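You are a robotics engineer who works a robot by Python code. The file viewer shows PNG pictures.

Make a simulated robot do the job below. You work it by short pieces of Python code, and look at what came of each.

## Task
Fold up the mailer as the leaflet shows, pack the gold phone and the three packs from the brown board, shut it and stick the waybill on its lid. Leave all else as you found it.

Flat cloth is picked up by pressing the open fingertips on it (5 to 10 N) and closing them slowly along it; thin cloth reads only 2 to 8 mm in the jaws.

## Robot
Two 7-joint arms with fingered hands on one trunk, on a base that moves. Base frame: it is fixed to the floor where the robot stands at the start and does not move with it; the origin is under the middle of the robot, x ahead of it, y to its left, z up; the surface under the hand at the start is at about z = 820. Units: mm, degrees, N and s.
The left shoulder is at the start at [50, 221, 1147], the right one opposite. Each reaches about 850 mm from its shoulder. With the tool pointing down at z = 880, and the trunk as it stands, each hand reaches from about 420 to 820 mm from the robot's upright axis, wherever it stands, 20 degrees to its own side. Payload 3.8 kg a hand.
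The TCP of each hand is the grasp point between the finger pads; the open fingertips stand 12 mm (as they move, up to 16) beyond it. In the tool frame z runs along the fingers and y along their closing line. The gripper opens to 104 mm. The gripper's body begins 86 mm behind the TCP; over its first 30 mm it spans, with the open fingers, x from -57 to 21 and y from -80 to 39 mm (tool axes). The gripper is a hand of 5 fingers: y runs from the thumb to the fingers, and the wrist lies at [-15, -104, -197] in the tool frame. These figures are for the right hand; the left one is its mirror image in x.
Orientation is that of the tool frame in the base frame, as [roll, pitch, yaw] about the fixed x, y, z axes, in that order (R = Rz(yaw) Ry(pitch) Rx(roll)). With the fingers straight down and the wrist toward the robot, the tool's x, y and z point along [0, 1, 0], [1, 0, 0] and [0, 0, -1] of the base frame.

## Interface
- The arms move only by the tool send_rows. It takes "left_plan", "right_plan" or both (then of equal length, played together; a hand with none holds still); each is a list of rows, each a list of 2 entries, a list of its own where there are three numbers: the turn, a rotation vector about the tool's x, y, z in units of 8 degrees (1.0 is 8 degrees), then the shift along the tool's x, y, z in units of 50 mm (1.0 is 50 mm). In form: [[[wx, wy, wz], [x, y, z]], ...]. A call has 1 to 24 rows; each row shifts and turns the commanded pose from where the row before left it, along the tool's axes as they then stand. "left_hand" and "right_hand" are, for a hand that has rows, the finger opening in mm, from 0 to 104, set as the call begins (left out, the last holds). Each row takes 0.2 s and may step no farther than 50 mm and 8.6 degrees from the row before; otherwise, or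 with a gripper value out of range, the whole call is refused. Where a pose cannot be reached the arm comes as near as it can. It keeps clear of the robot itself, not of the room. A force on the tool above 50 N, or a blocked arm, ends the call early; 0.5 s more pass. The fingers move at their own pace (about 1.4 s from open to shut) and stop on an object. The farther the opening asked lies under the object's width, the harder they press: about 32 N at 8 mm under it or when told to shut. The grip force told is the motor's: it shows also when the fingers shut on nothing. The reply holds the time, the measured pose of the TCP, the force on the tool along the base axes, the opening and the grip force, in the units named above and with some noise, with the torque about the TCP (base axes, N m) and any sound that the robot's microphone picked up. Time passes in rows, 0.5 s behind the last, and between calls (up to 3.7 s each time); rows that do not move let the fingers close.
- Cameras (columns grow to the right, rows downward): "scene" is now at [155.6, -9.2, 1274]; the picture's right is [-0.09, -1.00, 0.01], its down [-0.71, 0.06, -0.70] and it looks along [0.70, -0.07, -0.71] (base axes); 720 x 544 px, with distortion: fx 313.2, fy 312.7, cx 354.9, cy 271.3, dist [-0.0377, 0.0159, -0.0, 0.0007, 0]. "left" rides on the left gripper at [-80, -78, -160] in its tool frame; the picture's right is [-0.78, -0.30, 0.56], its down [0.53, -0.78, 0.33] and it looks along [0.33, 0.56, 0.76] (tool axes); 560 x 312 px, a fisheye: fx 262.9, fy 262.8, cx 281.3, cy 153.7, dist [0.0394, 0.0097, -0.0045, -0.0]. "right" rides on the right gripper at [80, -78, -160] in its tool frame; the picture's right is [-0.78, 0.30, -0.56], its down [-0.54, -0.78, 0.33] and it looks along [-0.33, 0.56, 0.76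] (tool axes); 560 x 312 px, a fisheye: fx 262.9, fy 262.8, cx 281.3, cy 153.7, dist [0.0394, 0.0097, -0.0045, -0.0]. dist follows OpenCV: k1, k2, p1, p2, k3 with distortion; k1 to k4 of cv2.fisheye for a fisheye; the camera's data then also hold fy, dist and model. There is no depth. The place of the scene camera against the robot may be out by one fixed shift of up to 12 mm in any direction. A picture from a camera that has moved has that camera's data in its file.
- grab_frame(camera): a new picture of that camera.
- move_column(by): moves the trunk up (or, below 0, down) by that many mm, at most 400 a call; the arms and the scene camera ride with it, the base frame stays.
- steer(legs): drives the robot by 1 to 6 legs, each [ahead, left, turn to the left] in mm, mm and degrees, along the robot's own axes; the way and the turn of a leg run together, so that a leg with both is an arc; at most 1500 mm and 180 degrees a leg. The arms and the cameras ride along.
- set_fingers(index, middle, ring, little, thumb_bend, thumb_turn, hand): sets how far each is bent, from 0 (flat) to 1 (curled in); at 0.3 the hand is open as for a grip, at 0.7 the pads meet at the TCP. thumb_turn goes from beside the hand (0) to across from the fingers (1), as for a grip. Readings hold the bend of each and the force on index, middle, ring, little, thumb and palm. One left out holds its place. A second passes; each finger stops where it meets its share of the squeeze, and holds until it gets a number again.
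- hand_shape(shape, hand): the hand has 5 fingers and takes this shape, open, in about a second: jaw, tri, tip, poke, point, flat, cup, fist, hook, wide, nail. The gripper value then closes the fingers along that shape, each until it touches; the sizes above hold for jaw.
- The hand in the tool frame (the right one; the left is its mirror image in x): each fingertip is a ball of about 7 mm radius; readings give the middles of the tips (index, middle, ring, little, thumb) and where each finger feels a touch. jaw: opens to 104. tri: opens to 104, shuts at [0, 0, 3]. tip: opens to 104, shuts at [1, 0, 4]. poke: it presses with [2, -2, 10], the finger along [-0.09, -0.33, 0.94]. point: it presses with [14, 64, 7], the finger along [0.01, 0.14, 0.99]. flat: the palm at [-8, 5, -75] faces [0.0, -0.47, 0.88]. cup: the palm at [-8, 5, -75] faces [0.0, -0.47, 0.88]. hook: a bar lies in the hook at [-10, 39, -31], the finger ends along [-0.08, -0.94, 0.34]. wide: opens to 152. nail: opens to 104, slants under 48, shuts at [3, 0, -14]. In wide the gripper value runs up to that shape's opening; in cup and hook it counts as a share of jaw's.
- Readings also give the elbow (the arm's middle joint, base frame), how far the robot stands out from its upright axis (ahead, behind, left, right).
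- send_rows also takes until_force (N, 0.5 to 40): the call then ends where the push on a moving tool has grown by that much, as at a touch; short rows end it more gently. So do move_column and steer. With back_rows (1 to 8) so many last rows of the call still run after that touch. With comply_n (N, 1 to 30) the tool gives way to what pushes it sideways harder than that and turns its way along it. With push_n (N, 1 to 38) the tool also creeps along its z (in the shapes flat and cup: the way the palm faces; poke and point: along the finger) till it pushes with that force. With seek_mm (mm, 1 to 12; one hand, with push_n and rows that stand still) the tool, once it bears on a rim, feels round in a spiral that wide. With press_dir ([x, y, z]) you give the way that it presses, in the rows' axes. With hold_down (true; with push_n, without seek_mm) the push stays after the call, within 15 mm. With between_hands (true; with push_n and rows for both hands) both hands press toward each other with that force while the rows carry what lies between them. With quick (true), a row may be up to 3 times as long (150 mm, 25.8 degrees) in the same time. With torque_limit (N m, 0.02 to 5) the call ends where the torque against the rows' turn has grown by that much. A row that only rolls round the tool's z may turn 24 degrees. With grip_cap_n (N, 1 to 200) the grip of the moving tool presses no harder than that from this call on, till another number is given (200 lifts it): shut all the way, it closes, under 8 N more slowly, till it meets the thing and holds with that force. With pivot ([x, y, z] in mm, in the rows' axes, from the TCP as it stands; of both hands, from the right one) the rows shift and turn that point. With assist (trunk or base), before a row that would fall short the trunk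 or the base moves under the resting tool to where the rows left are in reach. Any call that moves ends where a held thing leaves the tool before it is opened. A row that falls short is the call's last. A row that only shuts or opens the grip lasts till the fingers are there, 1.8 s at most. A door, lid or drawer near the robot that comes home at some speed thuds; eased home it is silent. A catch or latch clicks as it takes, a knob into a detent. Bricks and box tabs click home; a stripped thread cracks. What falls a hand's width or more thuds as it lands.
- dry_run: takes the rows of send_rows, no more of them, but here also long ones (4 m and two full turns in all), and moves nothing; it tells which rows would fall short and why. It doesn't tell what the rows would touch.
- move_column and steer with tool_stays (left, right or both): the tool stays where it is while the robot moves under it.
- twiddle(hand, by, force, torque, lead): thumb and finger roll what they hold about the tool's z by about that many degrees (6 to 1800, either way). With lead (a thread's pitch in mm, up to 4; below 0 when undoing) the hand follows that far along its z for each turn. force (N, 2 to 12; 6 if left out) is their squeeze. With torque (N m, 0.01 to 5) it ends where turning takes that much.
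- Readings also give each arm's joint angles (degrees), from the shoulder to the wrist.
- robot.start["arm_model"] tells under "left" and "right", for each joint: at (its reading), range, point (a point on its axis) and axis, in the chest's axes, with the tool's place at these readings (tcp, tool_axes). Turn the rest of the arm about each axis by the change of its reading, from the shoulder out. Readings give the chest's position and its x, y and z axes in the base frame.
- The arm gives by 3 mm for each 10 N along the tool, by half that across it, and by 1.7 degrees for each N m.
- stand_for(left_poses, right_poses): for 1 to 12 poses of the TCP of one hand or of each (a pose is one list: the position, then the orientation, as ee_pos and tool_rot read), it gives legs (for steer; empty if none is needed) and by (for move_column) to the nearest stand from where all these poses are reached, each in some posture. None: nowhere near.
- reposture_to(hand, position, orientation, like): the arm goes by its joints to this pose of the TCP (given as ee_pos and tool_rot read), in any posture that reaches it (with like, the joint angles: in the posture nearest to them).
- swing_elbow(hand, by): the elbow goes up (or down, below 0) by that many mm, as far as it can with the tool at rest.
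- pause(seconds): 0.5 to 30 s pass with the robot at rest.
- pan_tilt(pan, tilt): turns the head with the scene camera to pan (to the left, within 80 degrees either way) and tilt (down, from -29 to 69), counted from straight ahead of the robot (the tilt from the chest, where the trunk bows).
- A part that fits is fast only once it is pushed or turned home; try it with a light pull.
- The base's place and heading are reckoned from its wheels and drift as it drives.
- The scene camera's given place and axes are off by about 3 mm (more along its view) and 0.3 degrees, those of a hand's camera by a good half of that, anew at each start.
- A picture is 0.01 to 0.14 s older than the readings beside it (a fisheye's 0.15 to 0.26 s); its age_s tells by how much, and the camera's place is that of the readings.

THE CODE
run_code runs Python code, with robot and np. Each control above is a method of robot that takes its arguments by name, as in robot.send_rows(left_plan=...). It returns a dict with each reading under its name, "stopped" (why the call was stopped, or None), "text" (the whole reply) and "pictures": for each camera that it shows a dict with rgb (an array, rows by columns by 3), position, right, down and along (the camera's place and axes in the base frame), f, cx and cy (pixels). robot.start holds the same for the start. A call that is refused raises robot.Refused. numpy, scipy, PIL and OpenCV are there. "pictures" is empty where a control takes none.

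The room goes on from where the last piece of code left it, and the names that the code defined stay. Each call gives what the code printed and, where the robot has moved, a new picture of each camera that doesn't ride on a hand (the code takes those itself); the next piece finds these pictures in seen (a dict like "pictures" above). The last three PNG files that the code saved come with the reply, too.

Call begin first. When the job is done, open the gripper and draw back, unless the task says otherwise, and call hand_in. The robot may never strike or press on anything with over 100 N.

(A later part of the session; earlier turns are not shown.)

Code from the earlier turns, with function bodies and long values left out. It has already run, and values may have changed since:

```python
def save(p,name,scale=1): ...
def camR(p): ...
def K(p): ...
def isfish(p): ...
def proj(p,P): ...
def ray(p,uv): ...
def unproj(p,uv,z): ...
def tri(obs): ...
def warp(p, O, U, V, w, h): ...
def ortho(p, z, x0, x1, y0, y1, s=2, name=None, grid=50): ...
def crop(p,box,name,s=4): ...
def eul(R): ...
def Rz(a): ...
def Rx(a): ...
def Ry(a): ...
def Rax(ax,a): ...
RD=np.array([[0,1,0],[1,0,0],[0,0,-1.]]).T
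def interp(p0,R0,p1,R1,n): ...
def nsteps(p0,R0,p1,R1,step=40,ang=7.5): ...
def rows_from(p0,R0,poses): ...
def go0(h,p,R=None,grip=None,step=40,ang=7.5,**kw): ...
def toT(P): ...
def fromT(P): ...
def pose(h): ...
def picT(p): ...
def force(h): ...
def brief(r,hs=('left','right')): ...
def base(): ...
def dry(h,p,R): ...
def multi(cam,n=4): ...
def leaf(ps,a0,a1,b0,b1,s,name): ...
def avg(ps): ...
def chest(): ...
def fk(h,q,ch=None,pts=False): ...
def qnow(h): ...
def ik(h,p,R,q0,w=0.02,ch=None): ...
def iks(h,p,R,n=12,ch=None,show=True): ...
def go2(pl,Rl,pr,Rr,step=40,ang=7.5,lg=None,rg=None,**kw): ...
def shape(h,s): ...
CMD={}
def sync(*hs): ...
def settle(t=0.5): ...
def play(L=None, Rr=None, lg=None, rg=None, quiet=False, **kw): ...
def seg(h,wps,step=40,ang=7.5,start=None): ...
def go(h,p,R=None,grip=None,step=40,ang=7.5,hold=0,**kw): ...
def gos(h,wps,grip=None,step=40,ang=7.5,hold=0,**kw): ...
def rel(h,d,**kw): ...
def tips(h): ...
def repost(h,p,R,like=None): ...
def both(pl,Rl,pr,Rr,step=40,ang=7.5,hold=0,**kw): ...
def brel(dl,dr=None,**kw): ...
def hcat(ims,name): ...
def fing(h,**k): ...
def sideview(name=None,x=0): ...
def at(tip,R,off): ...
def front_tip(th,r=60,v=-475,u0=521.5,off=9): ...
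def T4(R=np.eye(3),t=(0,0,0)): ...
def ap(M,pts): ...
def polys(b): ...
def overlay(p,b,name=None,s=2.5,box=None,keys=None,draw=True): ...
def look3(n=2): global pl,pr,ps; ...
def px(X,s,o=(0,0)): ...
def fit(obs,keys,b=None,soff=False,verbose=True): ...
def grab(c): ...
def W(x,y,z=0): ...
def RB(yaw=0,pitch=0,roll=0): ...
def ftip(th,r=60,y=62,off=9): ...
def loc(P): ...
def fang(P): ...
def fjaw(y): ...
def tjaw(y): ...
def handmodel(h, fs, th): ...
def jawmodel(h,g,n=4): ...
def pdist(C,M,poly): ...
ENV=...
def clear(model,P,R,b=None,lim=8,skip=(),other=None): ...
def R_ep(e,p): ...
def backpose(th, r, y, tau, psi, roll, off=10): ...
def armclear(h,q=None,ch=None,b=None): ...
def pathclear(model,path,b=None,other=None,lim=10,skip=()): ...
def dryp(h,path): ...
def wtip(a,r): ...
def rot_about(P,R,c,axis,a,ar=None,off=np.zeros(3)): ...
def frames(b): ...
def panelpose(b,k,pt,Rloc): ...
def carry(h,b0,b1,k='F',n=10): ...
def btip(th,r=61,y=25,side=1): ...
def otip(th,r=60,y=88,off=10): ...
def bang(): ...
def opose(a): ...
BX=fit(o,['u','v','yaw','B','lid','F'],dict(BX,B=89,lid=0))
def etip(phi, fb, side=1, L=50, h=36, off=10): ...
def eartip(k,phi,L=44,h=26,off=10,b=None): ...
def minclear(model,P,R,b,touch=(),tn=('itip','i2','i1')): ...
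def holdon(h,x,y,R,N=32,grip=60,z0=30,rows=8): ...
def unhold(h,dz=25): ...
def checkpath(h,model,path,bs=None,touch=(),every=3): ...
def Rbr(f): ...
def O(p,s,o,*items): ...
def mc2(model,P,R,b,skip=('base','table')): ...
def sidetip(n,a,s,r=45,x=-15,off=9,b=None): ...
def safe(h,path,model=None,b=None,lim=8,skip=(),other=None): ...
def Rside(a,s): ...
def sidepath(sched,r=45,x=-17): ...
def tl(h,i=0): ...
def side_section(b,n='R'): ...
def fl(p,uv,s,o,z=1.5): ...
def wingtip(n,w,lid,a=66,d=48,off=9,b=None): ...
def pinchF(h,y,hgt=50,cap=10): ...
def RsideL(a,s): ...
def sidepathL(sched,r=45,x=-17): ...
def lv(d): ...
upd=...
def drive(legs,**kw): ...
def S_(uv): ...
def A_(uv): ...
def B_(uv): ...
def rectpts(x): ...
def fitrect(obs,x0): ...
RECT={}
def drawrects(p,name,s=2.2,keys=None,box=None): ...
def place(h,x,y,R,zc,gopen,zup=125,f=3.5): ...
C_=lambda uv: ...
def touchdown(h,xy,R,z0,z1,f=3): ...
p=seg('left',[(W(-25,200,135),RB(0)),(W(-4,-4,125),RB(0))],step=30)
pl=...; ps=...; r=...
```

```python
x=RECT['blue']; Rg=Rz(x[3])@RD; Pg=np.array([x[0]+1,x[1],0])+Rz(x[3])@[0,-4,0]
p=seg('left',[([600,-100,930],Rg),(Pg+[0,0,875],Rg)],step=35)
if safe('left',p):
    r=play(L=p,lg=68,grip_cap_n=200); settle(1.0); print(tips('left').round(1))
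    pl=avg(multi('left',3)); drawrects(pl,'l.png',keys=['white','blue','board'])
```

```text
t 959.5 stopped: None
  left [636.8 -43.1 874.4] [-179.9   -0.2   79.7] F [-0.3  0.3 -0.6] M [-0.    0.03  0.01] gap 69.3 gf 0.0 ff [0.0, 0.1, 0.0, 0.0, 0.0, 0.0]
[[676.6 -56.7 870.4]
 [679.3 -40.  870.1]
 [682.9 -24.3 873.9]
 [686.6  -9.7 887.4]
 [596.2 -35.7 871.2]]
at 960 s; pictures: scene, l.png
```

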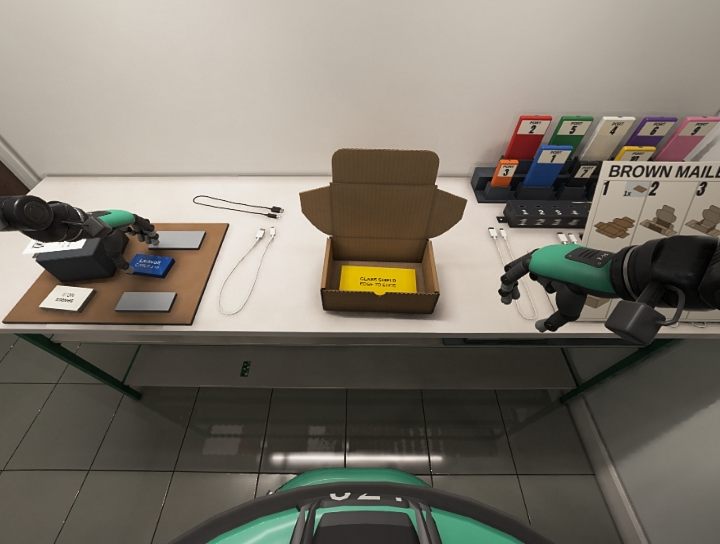

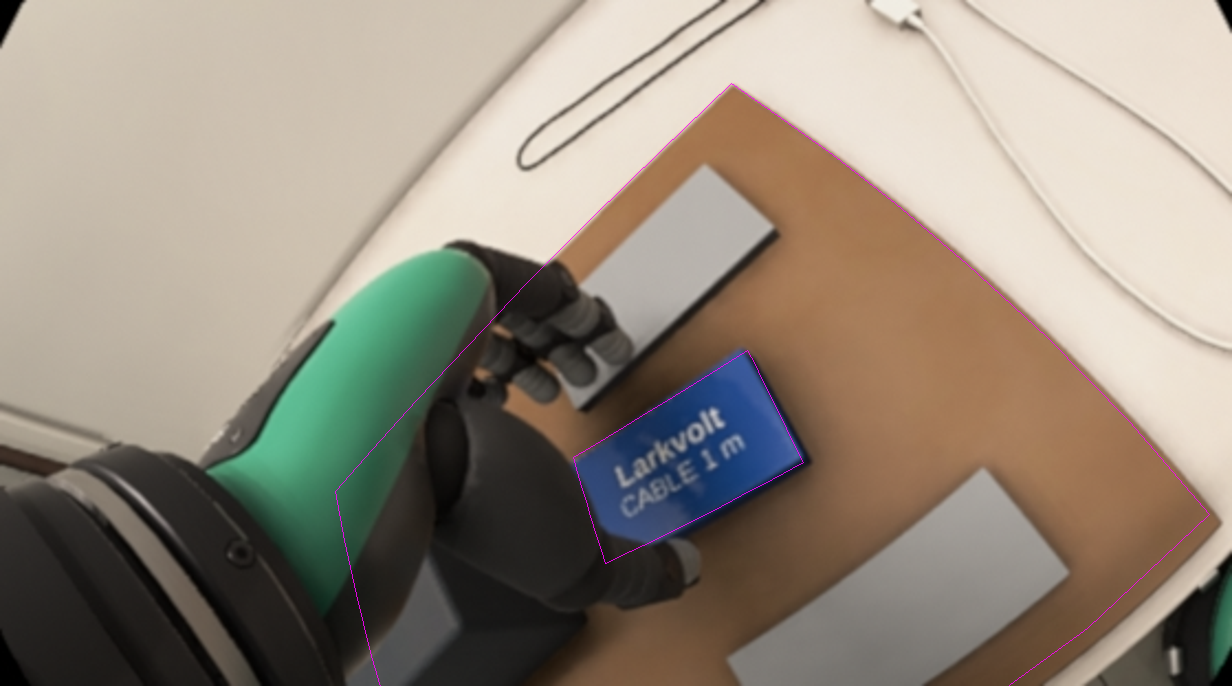

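```python
r=touchdown('left',Pg[:2]+[2,0],Rg,850,828)
if pose('left')[0][2]<843:
    r=go('left',CMD['left'][0]+[0,0,0.8],Rg,step=1,grip=0,hold=8,grip_cap_n=14); r=settle(0.5); print(tips('left').round(1), r['left_touch'],r['left_finger forces'])
    zc_blue=pose('left')[0][2]
    r=rel('left',[0,0,16],step=4,hold=3); print(r['left_touch'],r.get('left_mean force'))
pl=avg(multi('left',2)); drawrects(pl,'l.png',keys=['blue','board'])
Rp=RB(-90)
path=seg('left',[([635,-60,950],Rg),(W(-15,230,135),RB(-60)),(W(-5,-36,120),Rp)],step=35)
checkpath('left',jawmodel('left',50),path,every=4); print(dryp('left',path))
print([mc2(jawmodel('left',60),W(-3,y,26),Rp,BX) for y in(-36,36)])
```

```text
t 964.0 stopped: stopped in row 9 (left hand): the force on the tool changed by as much as was asked; the commanded pose now lies on the row's line, as far along as the tool got
  left [641.2 -45.  838.4] [180.   -0.2  79.8] F [-0.3 -0.   1.2] M [-0.03 -0.09  0.01] gap 69.4 gf 0.2 ff [0.1, 0.9, 0.0, 0.0, 0.0, 0.0]
  > stopped in row 9 (left hand): the force on the tool changed by as much as was asked; the commanded pose now lies on the row's line, as far along as the tool got
[[681.  -58.6 834.7]
 [683.6 -41.9 834.3]
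 [686.7 -25.8 837.1]
 [690.9 -11.4 851.6]
 [600.5 -37.7 835.3]]
t 965.9 stopped: None
  left [639.7 -43.7 840.5] [179.9   0.4  79.2] F [ 0.3 -0.9  0.7] M [-0.02 -0.01 -0.03] gap 41.8 gf 14.1 ff [7.4, 4.6, 2.0, 0.0, 14.0, 0.0]
[[666.7 -54.7 836.4]
 [668.1 -37.3 836.3]
 [669.8 -21.9 839.3]
 [671.4  -6.6 852.1]
 [608.6 -38.8 837.2]] [[-6.3, 24.0, 3.1], [11.5, 21.2, 4.0], [27.5, 20.9, 0.9], None, [0.2, -27.2, 3.3]] [7.4, 4.7, 2.1, 0.1, 14.0, 0.0]
t 967.9 stopped: None
  left [641.2 -43.  855.6] [179.8   0.3  79.3] F [ 0.4 -0.1  0.1] M [-0.01  0.01 -0.01] gap 40.7 gf 13.6 ff [7.2, 4.8, 3.1, 0.0, 14.9, 0.1]
[[-6.0, 22.4, 3.8], [10.8, 22.1, 3.6], [27.8, 21.3, 1.5], None, [0.5, -27.4, 2.6]] [0.09, 0.09, -0.42]
0 [ 21. 495.  64.] [55, 71, -66, 78, 86, -39, -8] e 0 m 66 leaf 775 box 364 (33, 'packs', 'itip')
4 [  9. 421. 129.] [40, 69, -39, 92, 81, -54, -12] e 0 m 52 leaf 775 box 340 (98, 'packs', 'itip')
8 [ -7. 294. 133.] [50, 63, -49, 98, 87, -59, -25] e 0 m 46 leaf 710 box 263 (108, 'WL', 'i0')
12 [-13. 163. 131.] [60, 48, -61, 96, 88, -63, -32] e 0 m 48 leaf 593 box 177 (26, 'WL', 'l0')
16 [ -7.  31. 124.] [67, 27, -68, 83, 88, -65, -38] e 0 m 50 leaf 460 box 70 (23, 'lid', 'l1')
18 [ -5. -36. 120.] [70, 15, -71, 72, 90, -66, -45] e 0 m 38 leaf 390 box 41 (25, 'lid', 'ltip')
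every row is in reach
[(6, 'R3', 'i0'), (11, 'L3', 't0')]
at 968 s; pictures: scene, l.png
```

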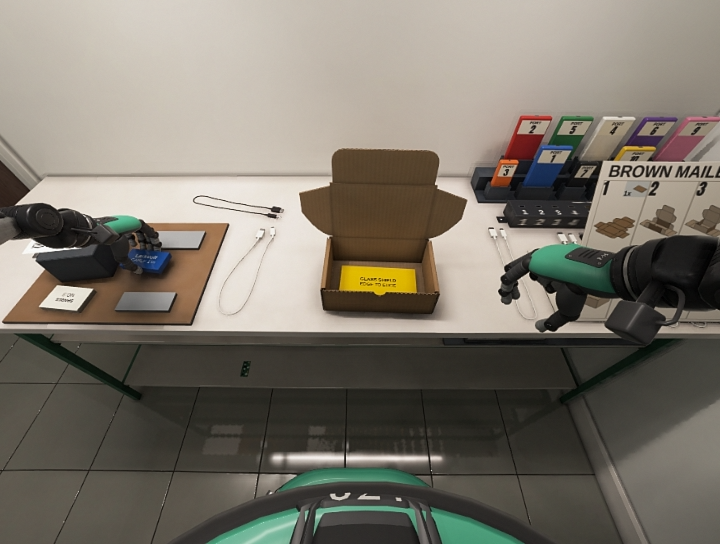

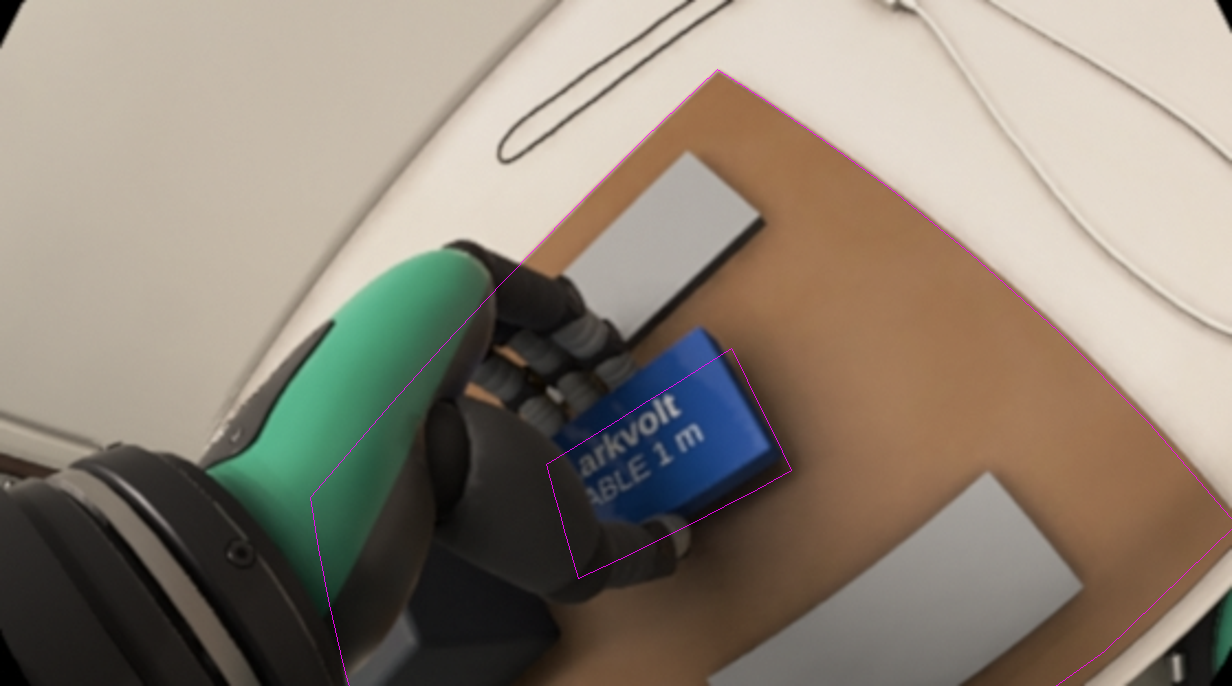

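```python
r=play(L=path,quiet=True); settle(0.5)
pl=avg(multi('left',2)); overlay(pl,BX,'l0.png',s=1.6)
r=place('left',0,-35,RB(-92),26,58,f=3)
if r is not None:
    r=play(L=[CMD['left']]*3,lg=0,grip_cap_n=2,quiet=True)
    r=play(L=[CMD['left']]*5,lg=58); settle(0.5); print([loc(t).round(0) for t in tips('left')])
    r=go('left',W(-1,-34,48),RB(-91),step=6,quiet=True)
    r=go('left',W(-8,-30,120),Rp,step=20,quiet=True); settle(0.5)
    pl=avg(multi('left',2)); overlay(pl,BX,'l.png',s=2.2,keys=['base'])
    x=RECT['white']; Rg=Rz(x[3])@RD; Pg=np.array([x[0],x[1],0])+Rz(x[3])@[0,-4,0]
    p=seg('left',[(W(-25,230,135),RB(-60)),([540,0,950],Rg),(Pg+[0,0,915],Rg)],step=40)
    if safe('left',p):
        r=play(L=p,lg=70,grip_cap_n=200); settle(0.5)
        pl=avg(multi('left',2)); drawrects(pl,'l2.png',keys=['white','board'])
```

```text
l0.png box (0, 0, 560, 312) s 1.6
t 978.8 stopped: stopped in row 13 (left hand): the force on the tool changed by as much as was asked; the commanded pose now lies on the row's line, as far along as the tool got
  left [ 596.2 -578.6  849.5] [180.   -0.1  -4.1] F [-0.1  0.4  0.7] M [-0.03  0.03  0.  ] gap 40.6 gf 13.6 ff [7.4, 4.5, 2.5, 0.0, 14.2, 0.0]
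  > stopped in row 13 (left hand): the force on the tool changed by as much as was asked; the commanded pose now lies on the row's line, as far along as the tool got
down at [ -2.8 -34.6  27. ]
t 981.9 stopped: None
  left [ 596.1 -578.5  849.2] [180.    0.   -4.1] F [-0.1  0.7 -0.2] M [-0.01 -0.03  0.03] gap 60.0 gf 1.5 ff [0.1, 0.2, 0.0, 0.0, 0.1, 0.0]
[array([-10., -70.,  23.]), array([  6., -70.,  22.]), array([ 23., -72.,  25.]), array([ 38., -74.,  38.]), array([-2.,  1., 23.])]
l.png box (0, 0, 560, 312) s 2.2
t 989.6 stopped: None
  left [550.6  89.2 914.6] [179.8   0.   84.3] F [0.7 0.4 0.5] M [-0.03  0.01  0.01] gap 72.9 gf 0.2 ff [0.0, 0.0, 0.0, 0.0, 0.0, 0.0]
at 990 s; pictures: scene, l0.png, l.png, l2.png
```

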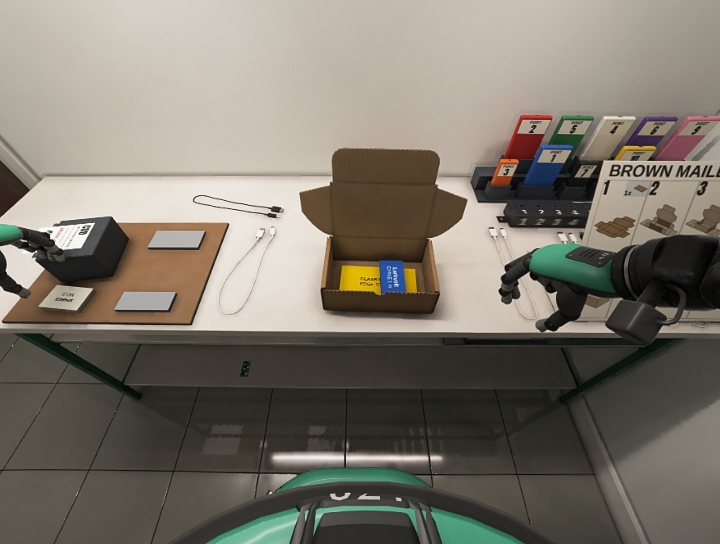

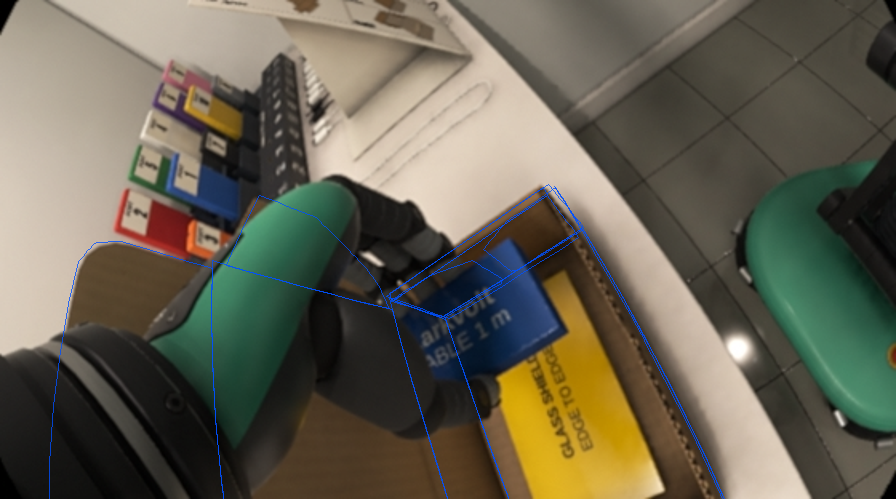

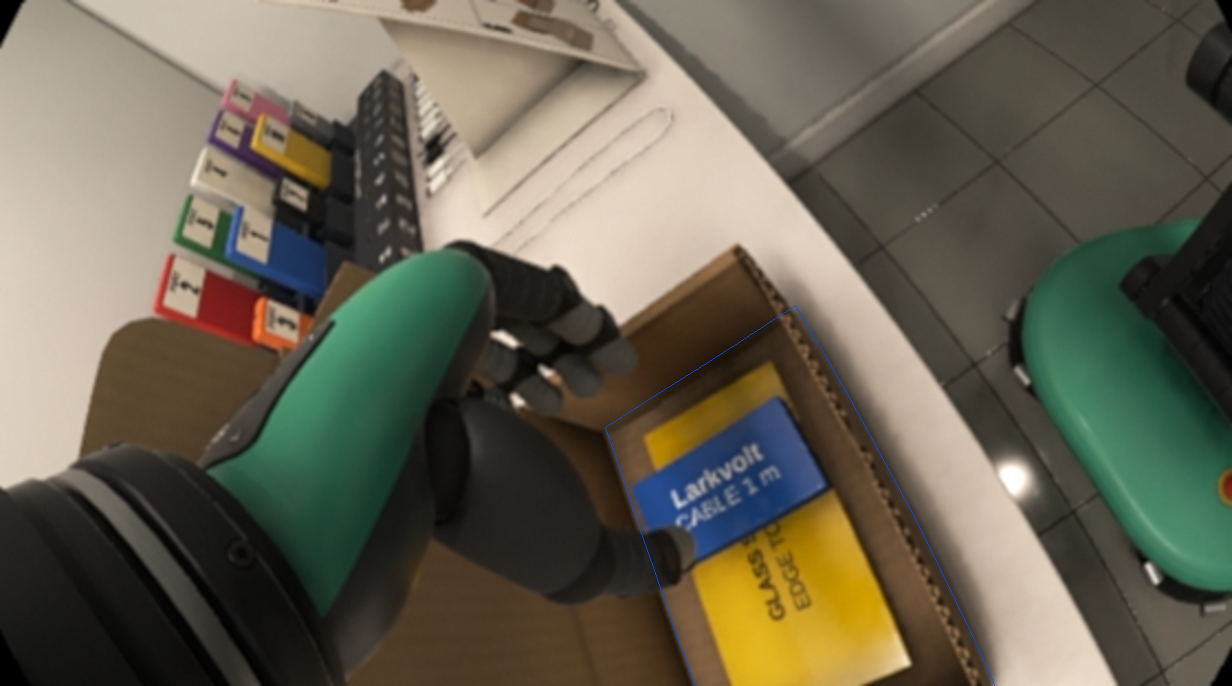

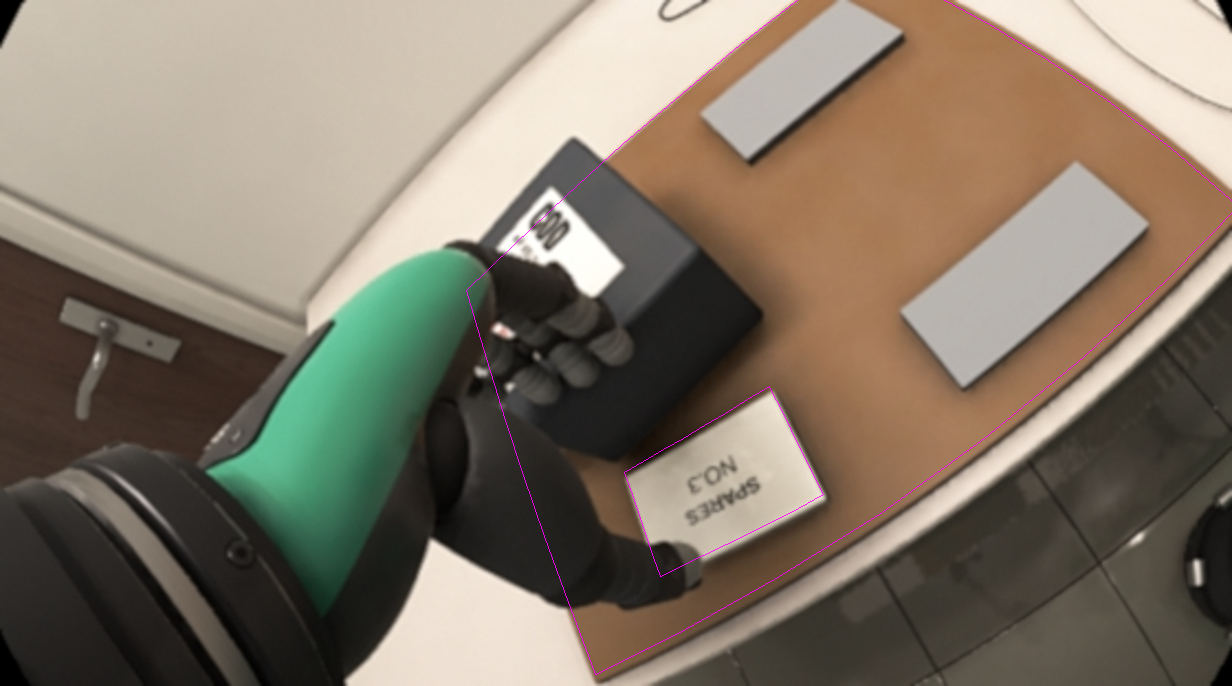

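```python
go('left',Pg+[-1,0,905],Rg,grip=66,hold=3,quiet=True); settle(0.5); print(tips('left').round(1))
r=go('left',Pg+[-1,0,852],Rg,step=5,until_force=3,quiet=True); print(r['stopped'])
if not r['stopped']:
    r=touchdown('left',Pg[:2]+[-1,0],Rg,850,828)
    if pose('left')[0][2]<843:
        r=go('left',CMD['left'][0]+[0,0,0.5],Rg,step=1,grip=0,hold=8,grip_cap_n=14); r=settle(0.5); print(tips('left').round(1), r['left_touch'],r['left_finger forces'])
        r=rel('left',[-3,0,16],step=4,hold=3); print(r['left_touch'],r.get('left_mean force'))
pl=avg(multi('left',2)); drawrects(pl,'l.png',keys=['white','board'])
```

```text
[[591.9  77.9 906.4]
 [593.4  95.3 906.7]
 [596.2 112.3 910.9]
 [597.6 126.3 923.5]
 [510.5  92.3 906.1]]
stopped in row 2 (left hand): the force on the tool changed by as much as was asked; the commanded pose now lies on the row's line, as far along as the tool got
at 992 s; pictures: scene, l.png
```

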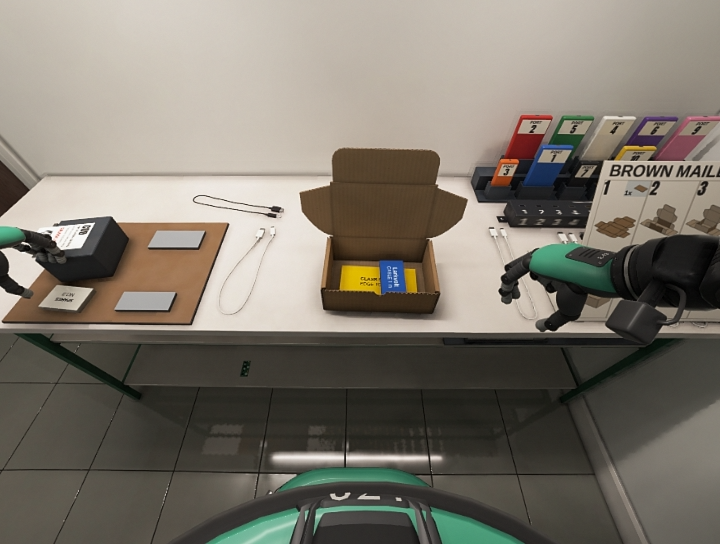

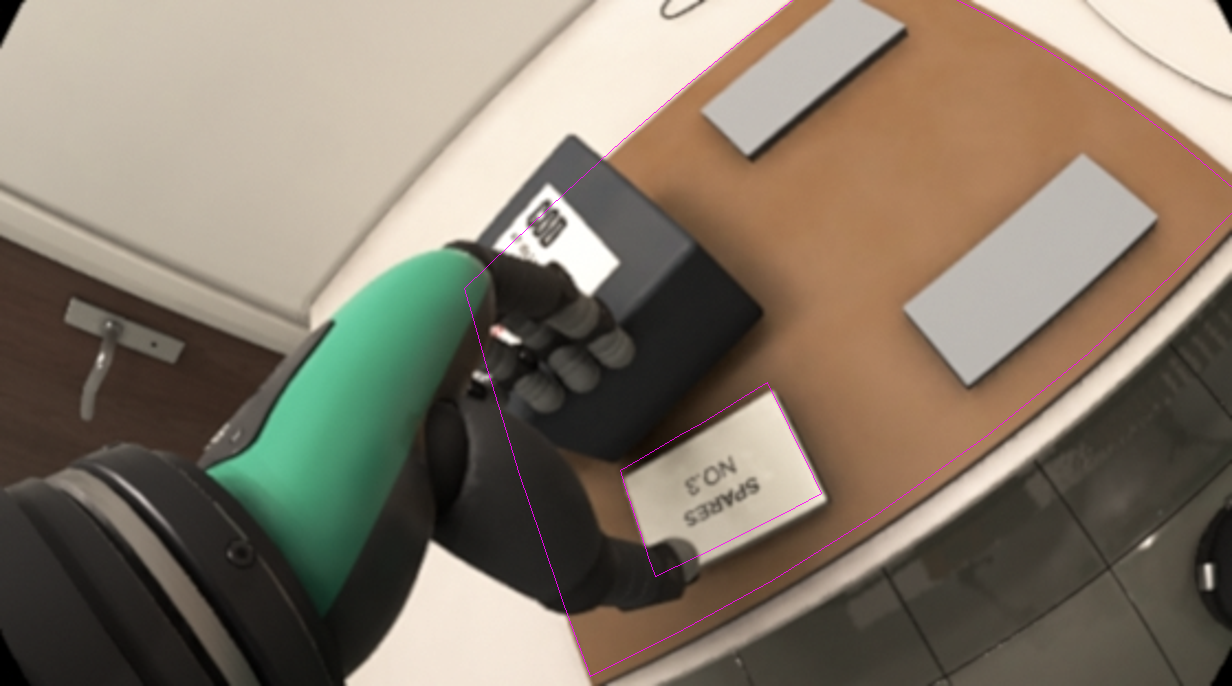

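```python
brief(r,('left',)); r=settle(0.5); brief(r,('left',))
r=go('left',Pg+[-2,0,852],Rg,step=3,until_force=4); print(tips('left').round(1),r['left_touch'])
pl=avg(multi('left',2)); drawrects(pl,'l.png',keys=['white','board'])
```

```text
t 992.5 stopped: stopped in row 2 (left hand): the force on the tool changed by as much as was asked; the commanded pose now lies on the row's line, as far along as the tool got
  left [552.2  89.  909.9] [179.1  -0.5  84.4] F [1.1 0.5 0.8] M [-0.01 -0.04 -0.01] gap 65.7 gf 0.0 ff [0.0, 1.0, 0.0, 0.0, 0.0, 0.1]
  > stopped in row 2 (left hand): the force on the tool changed by as much as was asked; the commanded pose now lies on the row's line, as far along as the tool got
t 993.0 stopped: None
  left [551.8  88.7 910.3] [179.6  -0.5  84.5] F [ 0.6 -0.1  1.5] M [ 0.02 -0.06  0.  ] gap 65.6 gf 0.1 ff [0.1, 1.7, 0.1, 0.0, 0.0, 0.1]
t 994.0 stopped: stopped in row 3 (left hand): the force on the tool changed by as much as was asked; the commanded pose now lies on the row's line, as far along as the tool got
  left [550.4  87.4 907.9] [179.9   0.2  84.4] F [-2.  -0.1  1. ] M [ 0.02 -0.03 -0.05] gap 65.1 gf 0.1 ff [0.0, 0.7, 0.8, 0.0, 0.1, 0.1]
  > stopped in row 3 (left hand): the force on the tool changed by as much as was asked; the commanded pose now lies on the row's line, as far along as the tool got
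[[590.1  76.9 904. ]
 [591.6  94.3 904.1]
 [593.1 110.2 908.1]
 [596.  125.5 920.5]
 [508.7  91.1 904.8]] [None, [12.4, 48.1, 6.6], [30.4, 43.2, 5.6], None, None]
at 994 s; pictures: scene, l.png
```

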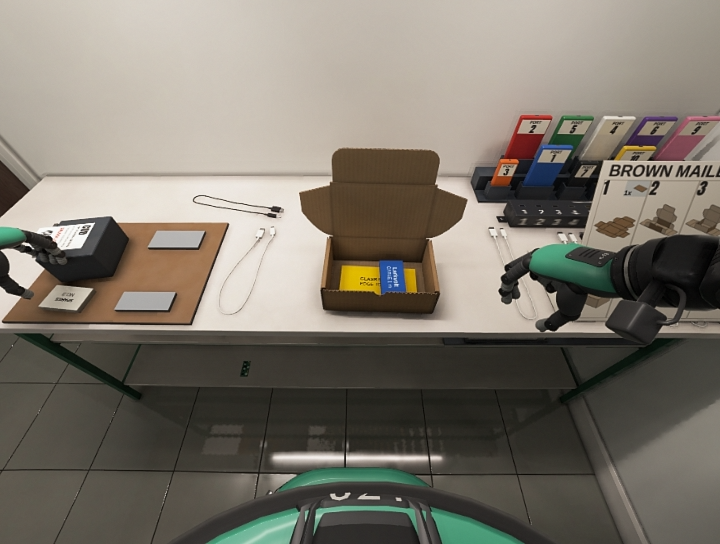

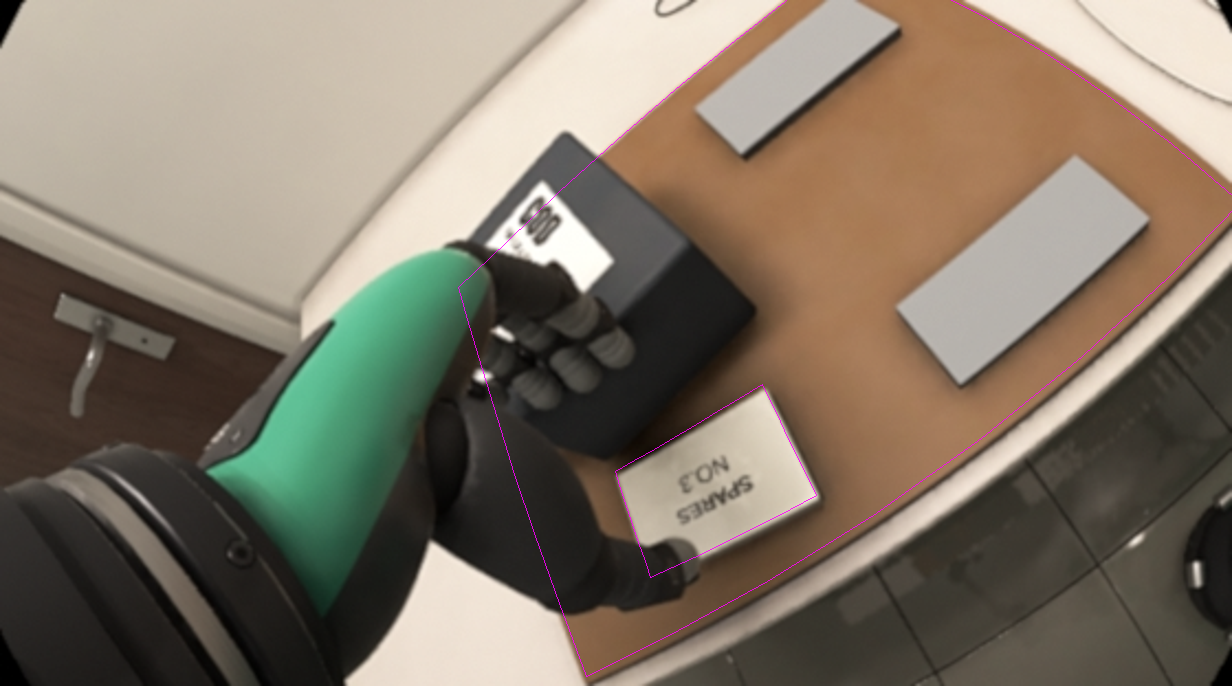

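```python
for nm,uv,z in(('bFR',(755,313),826),('bFL',(605,458),826),('tFR',(690,240),897),('tBR',(565,131),897),('billFR',(613,260),899),('billBR',(541,180),899)): print(nm,np.ravel(unproj(pl,px(uv,2.2),z)).round(1))
for nm,uv,z in(('tFL',(272,243),897),('tFR',(526,306),897),('tBR',(641,122),897),('tBL',(405,72),897),('bFL',(300,377),826),('billFL',(221,187),899),('billFR',(484,253),899),('billBR',(560,133),899),('billBL',(309,78),899)): print(nm,np.ravel(unproj(*S_(uv),z)).round(1))
sync('left'); rel('left',[-8,0,25],step=8,quiet=True)
Rw_=Rz(-95.7)@RD
p=seg('left',[([530,93,930],Rw_)],step=30); print(dryp('left',p)); checkpath('left',jawmodel('left',96),p,every=6)
```

```text
bFR [614.1  34.8 826. ]
bFL [599.6 140.5 826. ]
tFR [615.4  32.7 897. ]
tBR [731.1  51.2 897. ]
billFR [632.3  63.3 899. ]
billBR [709.8  75.3 899. ]
tFL [601.2 138.  897. ]
tFR [616.8  31.9 897. ]
tBR [733.  51. 897.]
tBL [716.9 156.8 897. ]
bFL [600.5 139.7 826. ]
billFL [617.3 175.5 899. ]
billFR [632.7  60.8 899. ]
billBR [709.2  74.8 899. ]
billBL [692.5 188.5 899. ]
left hand would fall short: row 10, 11, 12, 13 (row 10: the arm is stretched; short by 1.0 mm and 6.0 degrees; the last pose is in reach with the trunk moved by -150.0 mm; with assist the robot looks for a place from which the rows are in reach)
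0 [-82. 629. 110.] [18, 88, -31, 73, 118, -44, -43] e 0 m 46 leaf 776 box 503 (80, 'packs', 'mtip')
6 [-88. 632. 109.] [50, 65, -33, 39, 104, -87, -91] e 0 m 28 leaf 776 box 491 (78, 'packs', 'mtip')
12 [-94. 634. 107.] [75, 51, -52, 11, 89, -105, -137] e 21 m 9 leaf 776 box 439 (77, 'packs', 'itip')
at 995 s; pictures: scene
```

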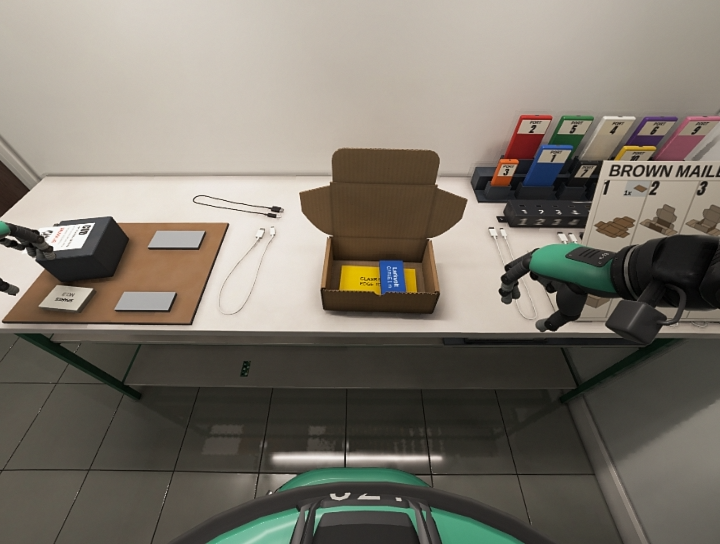

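```python
Mp=np.eye(4); Mp[:3,:3]=Rz(8); Mp[:3,3]=[0,0,0]
ENV['prF']=(np.array([[0,-np.sin(np.radians(8)),np.cos(np.radians(8)),612.],[0,np.cos(np.radians(8)),np.sin(np.radians(8)),33.],[1,0,0,0],[0,0,0,1]]),[(825,0),(898,0),(898,108),(825,108)])
ENV['prT']=(T4(Rz(8),(612,33,898)),[(0,0),(120,0),(120,108),(0,108)])
ENV['bill']=(T4(Rz(8),(663,125,899)),[(-39,-58),(39,-58),(39,58),(-39,58)])
go('left',[520,20,960],Rz(-20)@RD,quiet=True)
drive([[0,260,0]],tool_stays='left'); upd(robot.pan_tilt(pan=25,tilt=48))
Pw=np.array([552.7,93.8,0])+Rz(-5.7)@[-7,0,0]
p=seg('left',[([530,93,935],Rw_),(Pw+[0,0,905],Rw_)],step=30)
print(clear(jawmodel('left',96),Pw+[0,0,840],Rw_,None,lim=25,skip=('table','packs')))
if safe('left',p):
    r=play(L=p,lg=97); settle(0.8); print(tips('left').round(1))
    pl=avg(multi('left',2)); drawrects(pl,'l.png',keys=['white','board'])
    ps=grab('scene'); drawrects(ps,'s.png',4,box=(225,150,475,345),keys=['board','white'])
```

```text
drive None (array([  91.3, -251.1]), 0.8)
{'prF': ('palm0', 13), 'prT': ('palm0', 14)}
t 1006.5 stopped: None
  left [546.4  95.4 906.2] [180.    0.2  -5.7] F [-0.5 -0.4 -0.2] M [ 0.01 -0.01  0.03] gap 96.5 gf 0.0 ff [0.0, 0.0, 0.0, 0.0, 0.0, 0.1]
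[[534.9  39.9 901.1]
 [550.4  37.5 901.5]
 [567.   36.6 904.7]
 [582.9  36.3 923.1]
 [552.  151.2 902.2]]
at 1007 s; pictures: scene, l.png, s.png
```

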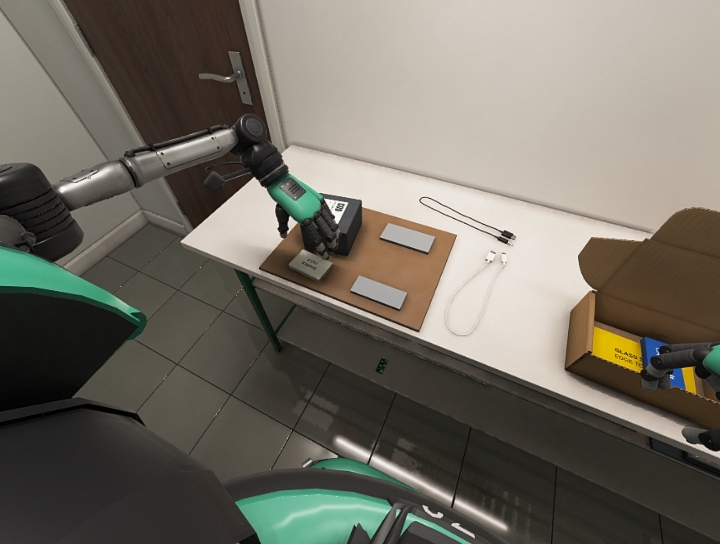

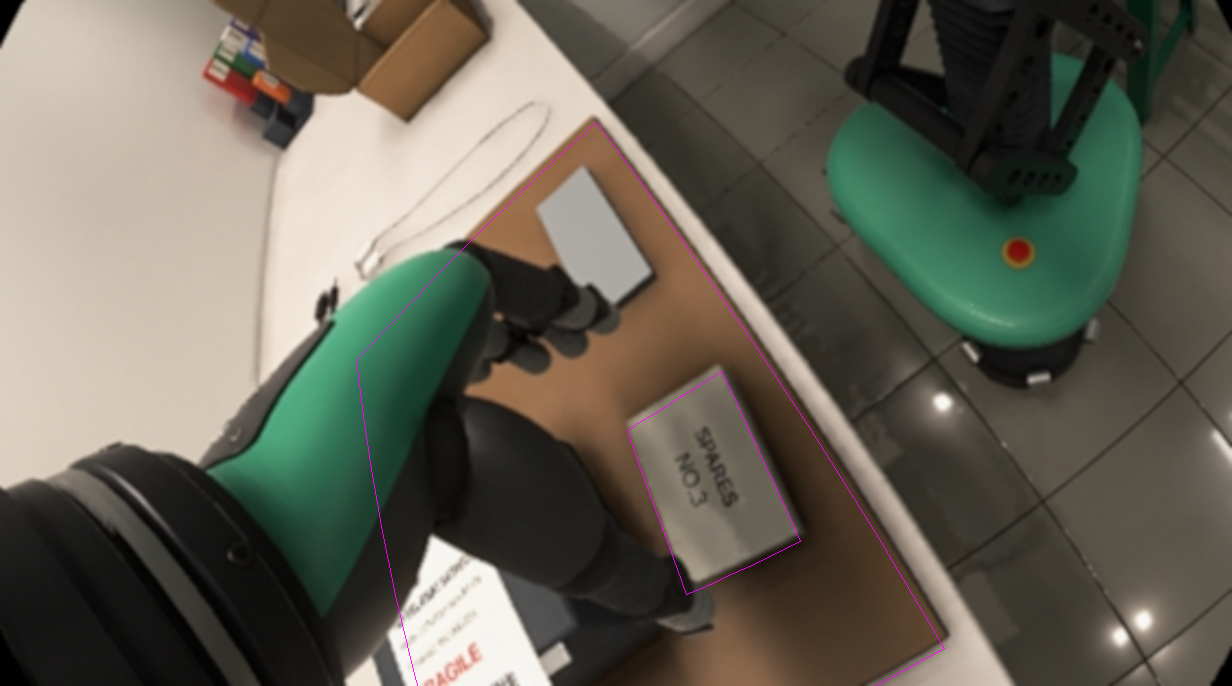

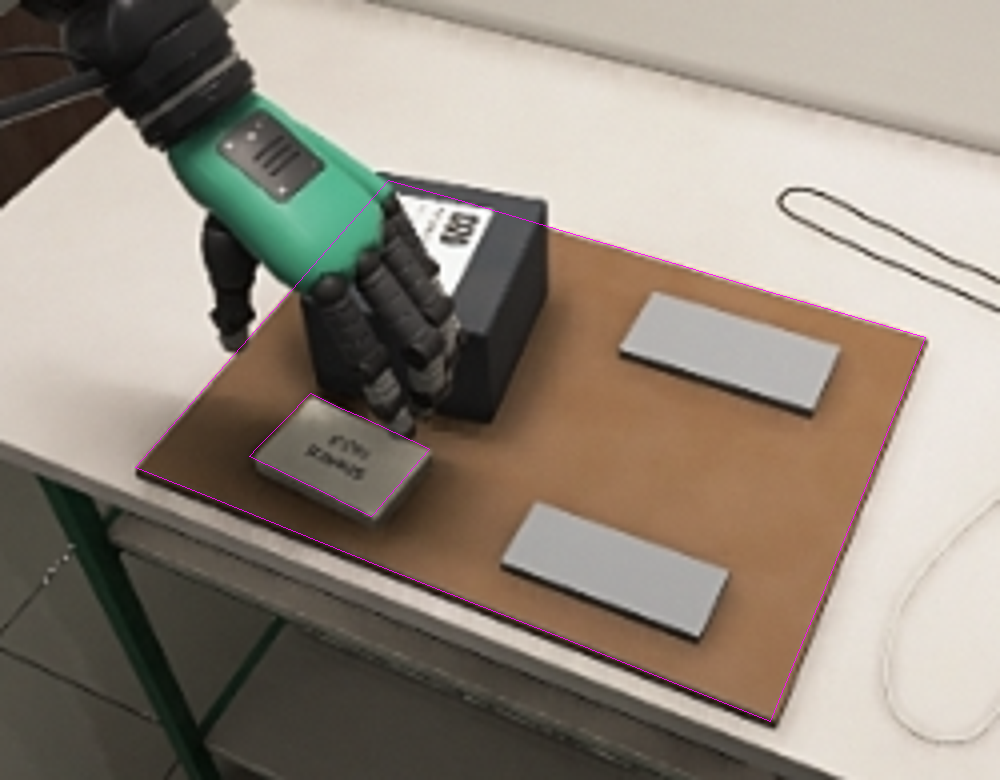

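```python
Pw2=Pw+[-1,-2.5,0]
r=go('left',Pw2+[0,0,852],Rw_,step=4,until_force=4,quiet=True); print(r['stopped'])
if not r['stopped']:
    r=touchdown('left',Pw2[:2],Rw_,850,828)
    if pose('left')[0][2]<843:
        r=go('left',CMD['left'][0]+[0,0,0.5],Rw_,step=1,grip=0,hold=8,grip_cap_n=12); r=settle(0.5); print(tips('left').round(1), r['left_touch'],r['left_finger forces'])
        r=rel('left',[-4,0,16],step=4,hold=3); print(r['left_touch'],r.get('left_mean force'))
pl=avg(multi('left',2)); drawrects(pl,'l.png',keys=['white','board'])
```

```text
None
t 1013.3 stopped: stopped in row 9 (left hand): the force on the tool changed by as much as was asked; the commanded pose now lies on the row's line, as far along as the tool got
  left [544.4  91.6 840. ] [-180.     0.1   -5.7] F [1.2 0.7 0.8] M [-0.02 -0.01  0.01] gap 95.3 gf 0.0 ff [0.1, 0.0, 0.0, 0.0, 0.0, 0.1]
  > stopped in row 9 (left hand): the force on the tool changed by as much as was asked; the commanded pose now lies on the row's line, as far along as the tool got
[[533.5  36.4 835.8]
 [549.9  34.4 837.2]
 [565.6  33.  839.4]
 [581.5  32.8 857.8]
 [550.6 147.6 836.7]]
t 1015.2 stopped: None
  left [543.4  92.  838.8] [-180.     0.1   -5.7] F [0.1 0.9 0.5] M [-0.04 -0.03  0.  ] gap 76.3 gf 12.1 ff [7.1, 4.0, 2.4, 0.0, 12.8, 0.1]
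[[532.6  47.2 834.3]
 [549.9  44.9 834.3]
 [565.6  44.1 839. ]
 [583.3  45.5 851.7]
 [547.4 138.9 835.8]] [[-6.9, 42.0, 3.9], [10.4, 43.0, 5.3], [27.2, 40.4, 0.1], None, [-1.2, -42.7, 3.2]] [7.1, 4.1, 2.4, 0.1, 12.9, 0.0]
t 1017.4 stopped: None
  left [540.3  91.7 856.3] [-179.9    0.1   -5.7] F [-0.1 -0.1  0.2] M [0. 0. 0.] gap 76.6 gf 12.4 ff [7.1, 3.3, 2.3, 0.1, 12.6, 0.1]
[[-6.0, 41.7, 4.2], [11.0, 41.3, 4.2], [27.4, 41.7, 0.5], None, [0.1, -41.7, 2.8]] [0.01, 0.11, -0.43]
at 1017 s; pictures: scene, l.png
```

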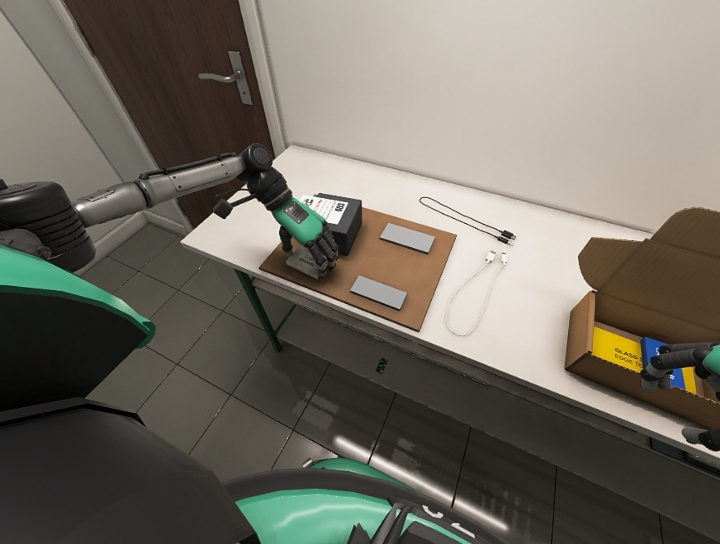

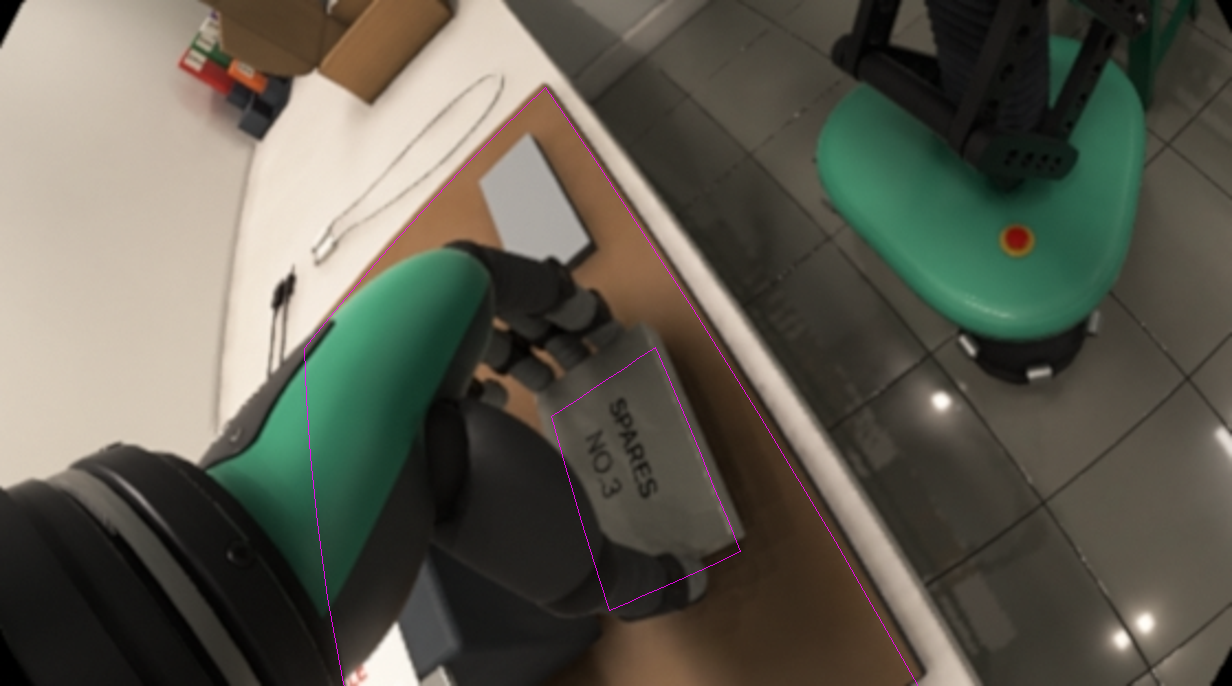

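```python
r=gos('left',[([530,90,945],Rw_),([540,-30,955],Rz(-15)@RD)],step=25,ang=6,quiet=True)
drive([[0,-255,0]]); upd(robot.pan_tilt(pan=0,tilt=48))
p=seg('left',[(W(-25,200,135),RB(0)),(W(-4,24,125),RB(0))],step=30)
if safe('left',p,jawmodel('left',80),lim=6):
    r=play(L=p); settle(0.6)
    pl=avg(multi('left',2)); overlay(pl,BX,'l.png',s=2.2)
    ps=grab('scene'); overlay(ps,BX,'a.png',box='auto')
```

```text
drive None (array([  97.8, -506. ]), 0.6)
t 1027.6 stopped: None
  left [ 598.9 -519.8  949.9] [-179.9    0.2   87.8] F [-0.3 -0.2 -1.1] M [-0.02 -0.02  0.03] gap 75.6 gf 12.0 ff [7.1, 3.2, 1.9, 0.0, 12.1, 0.1]
l.png box (0, 0, 560, 312) s 2.2
a.png box (276, 124, 493, 341) s 4.608
at 1028 s; pictures: scene, l.png, a.png
```

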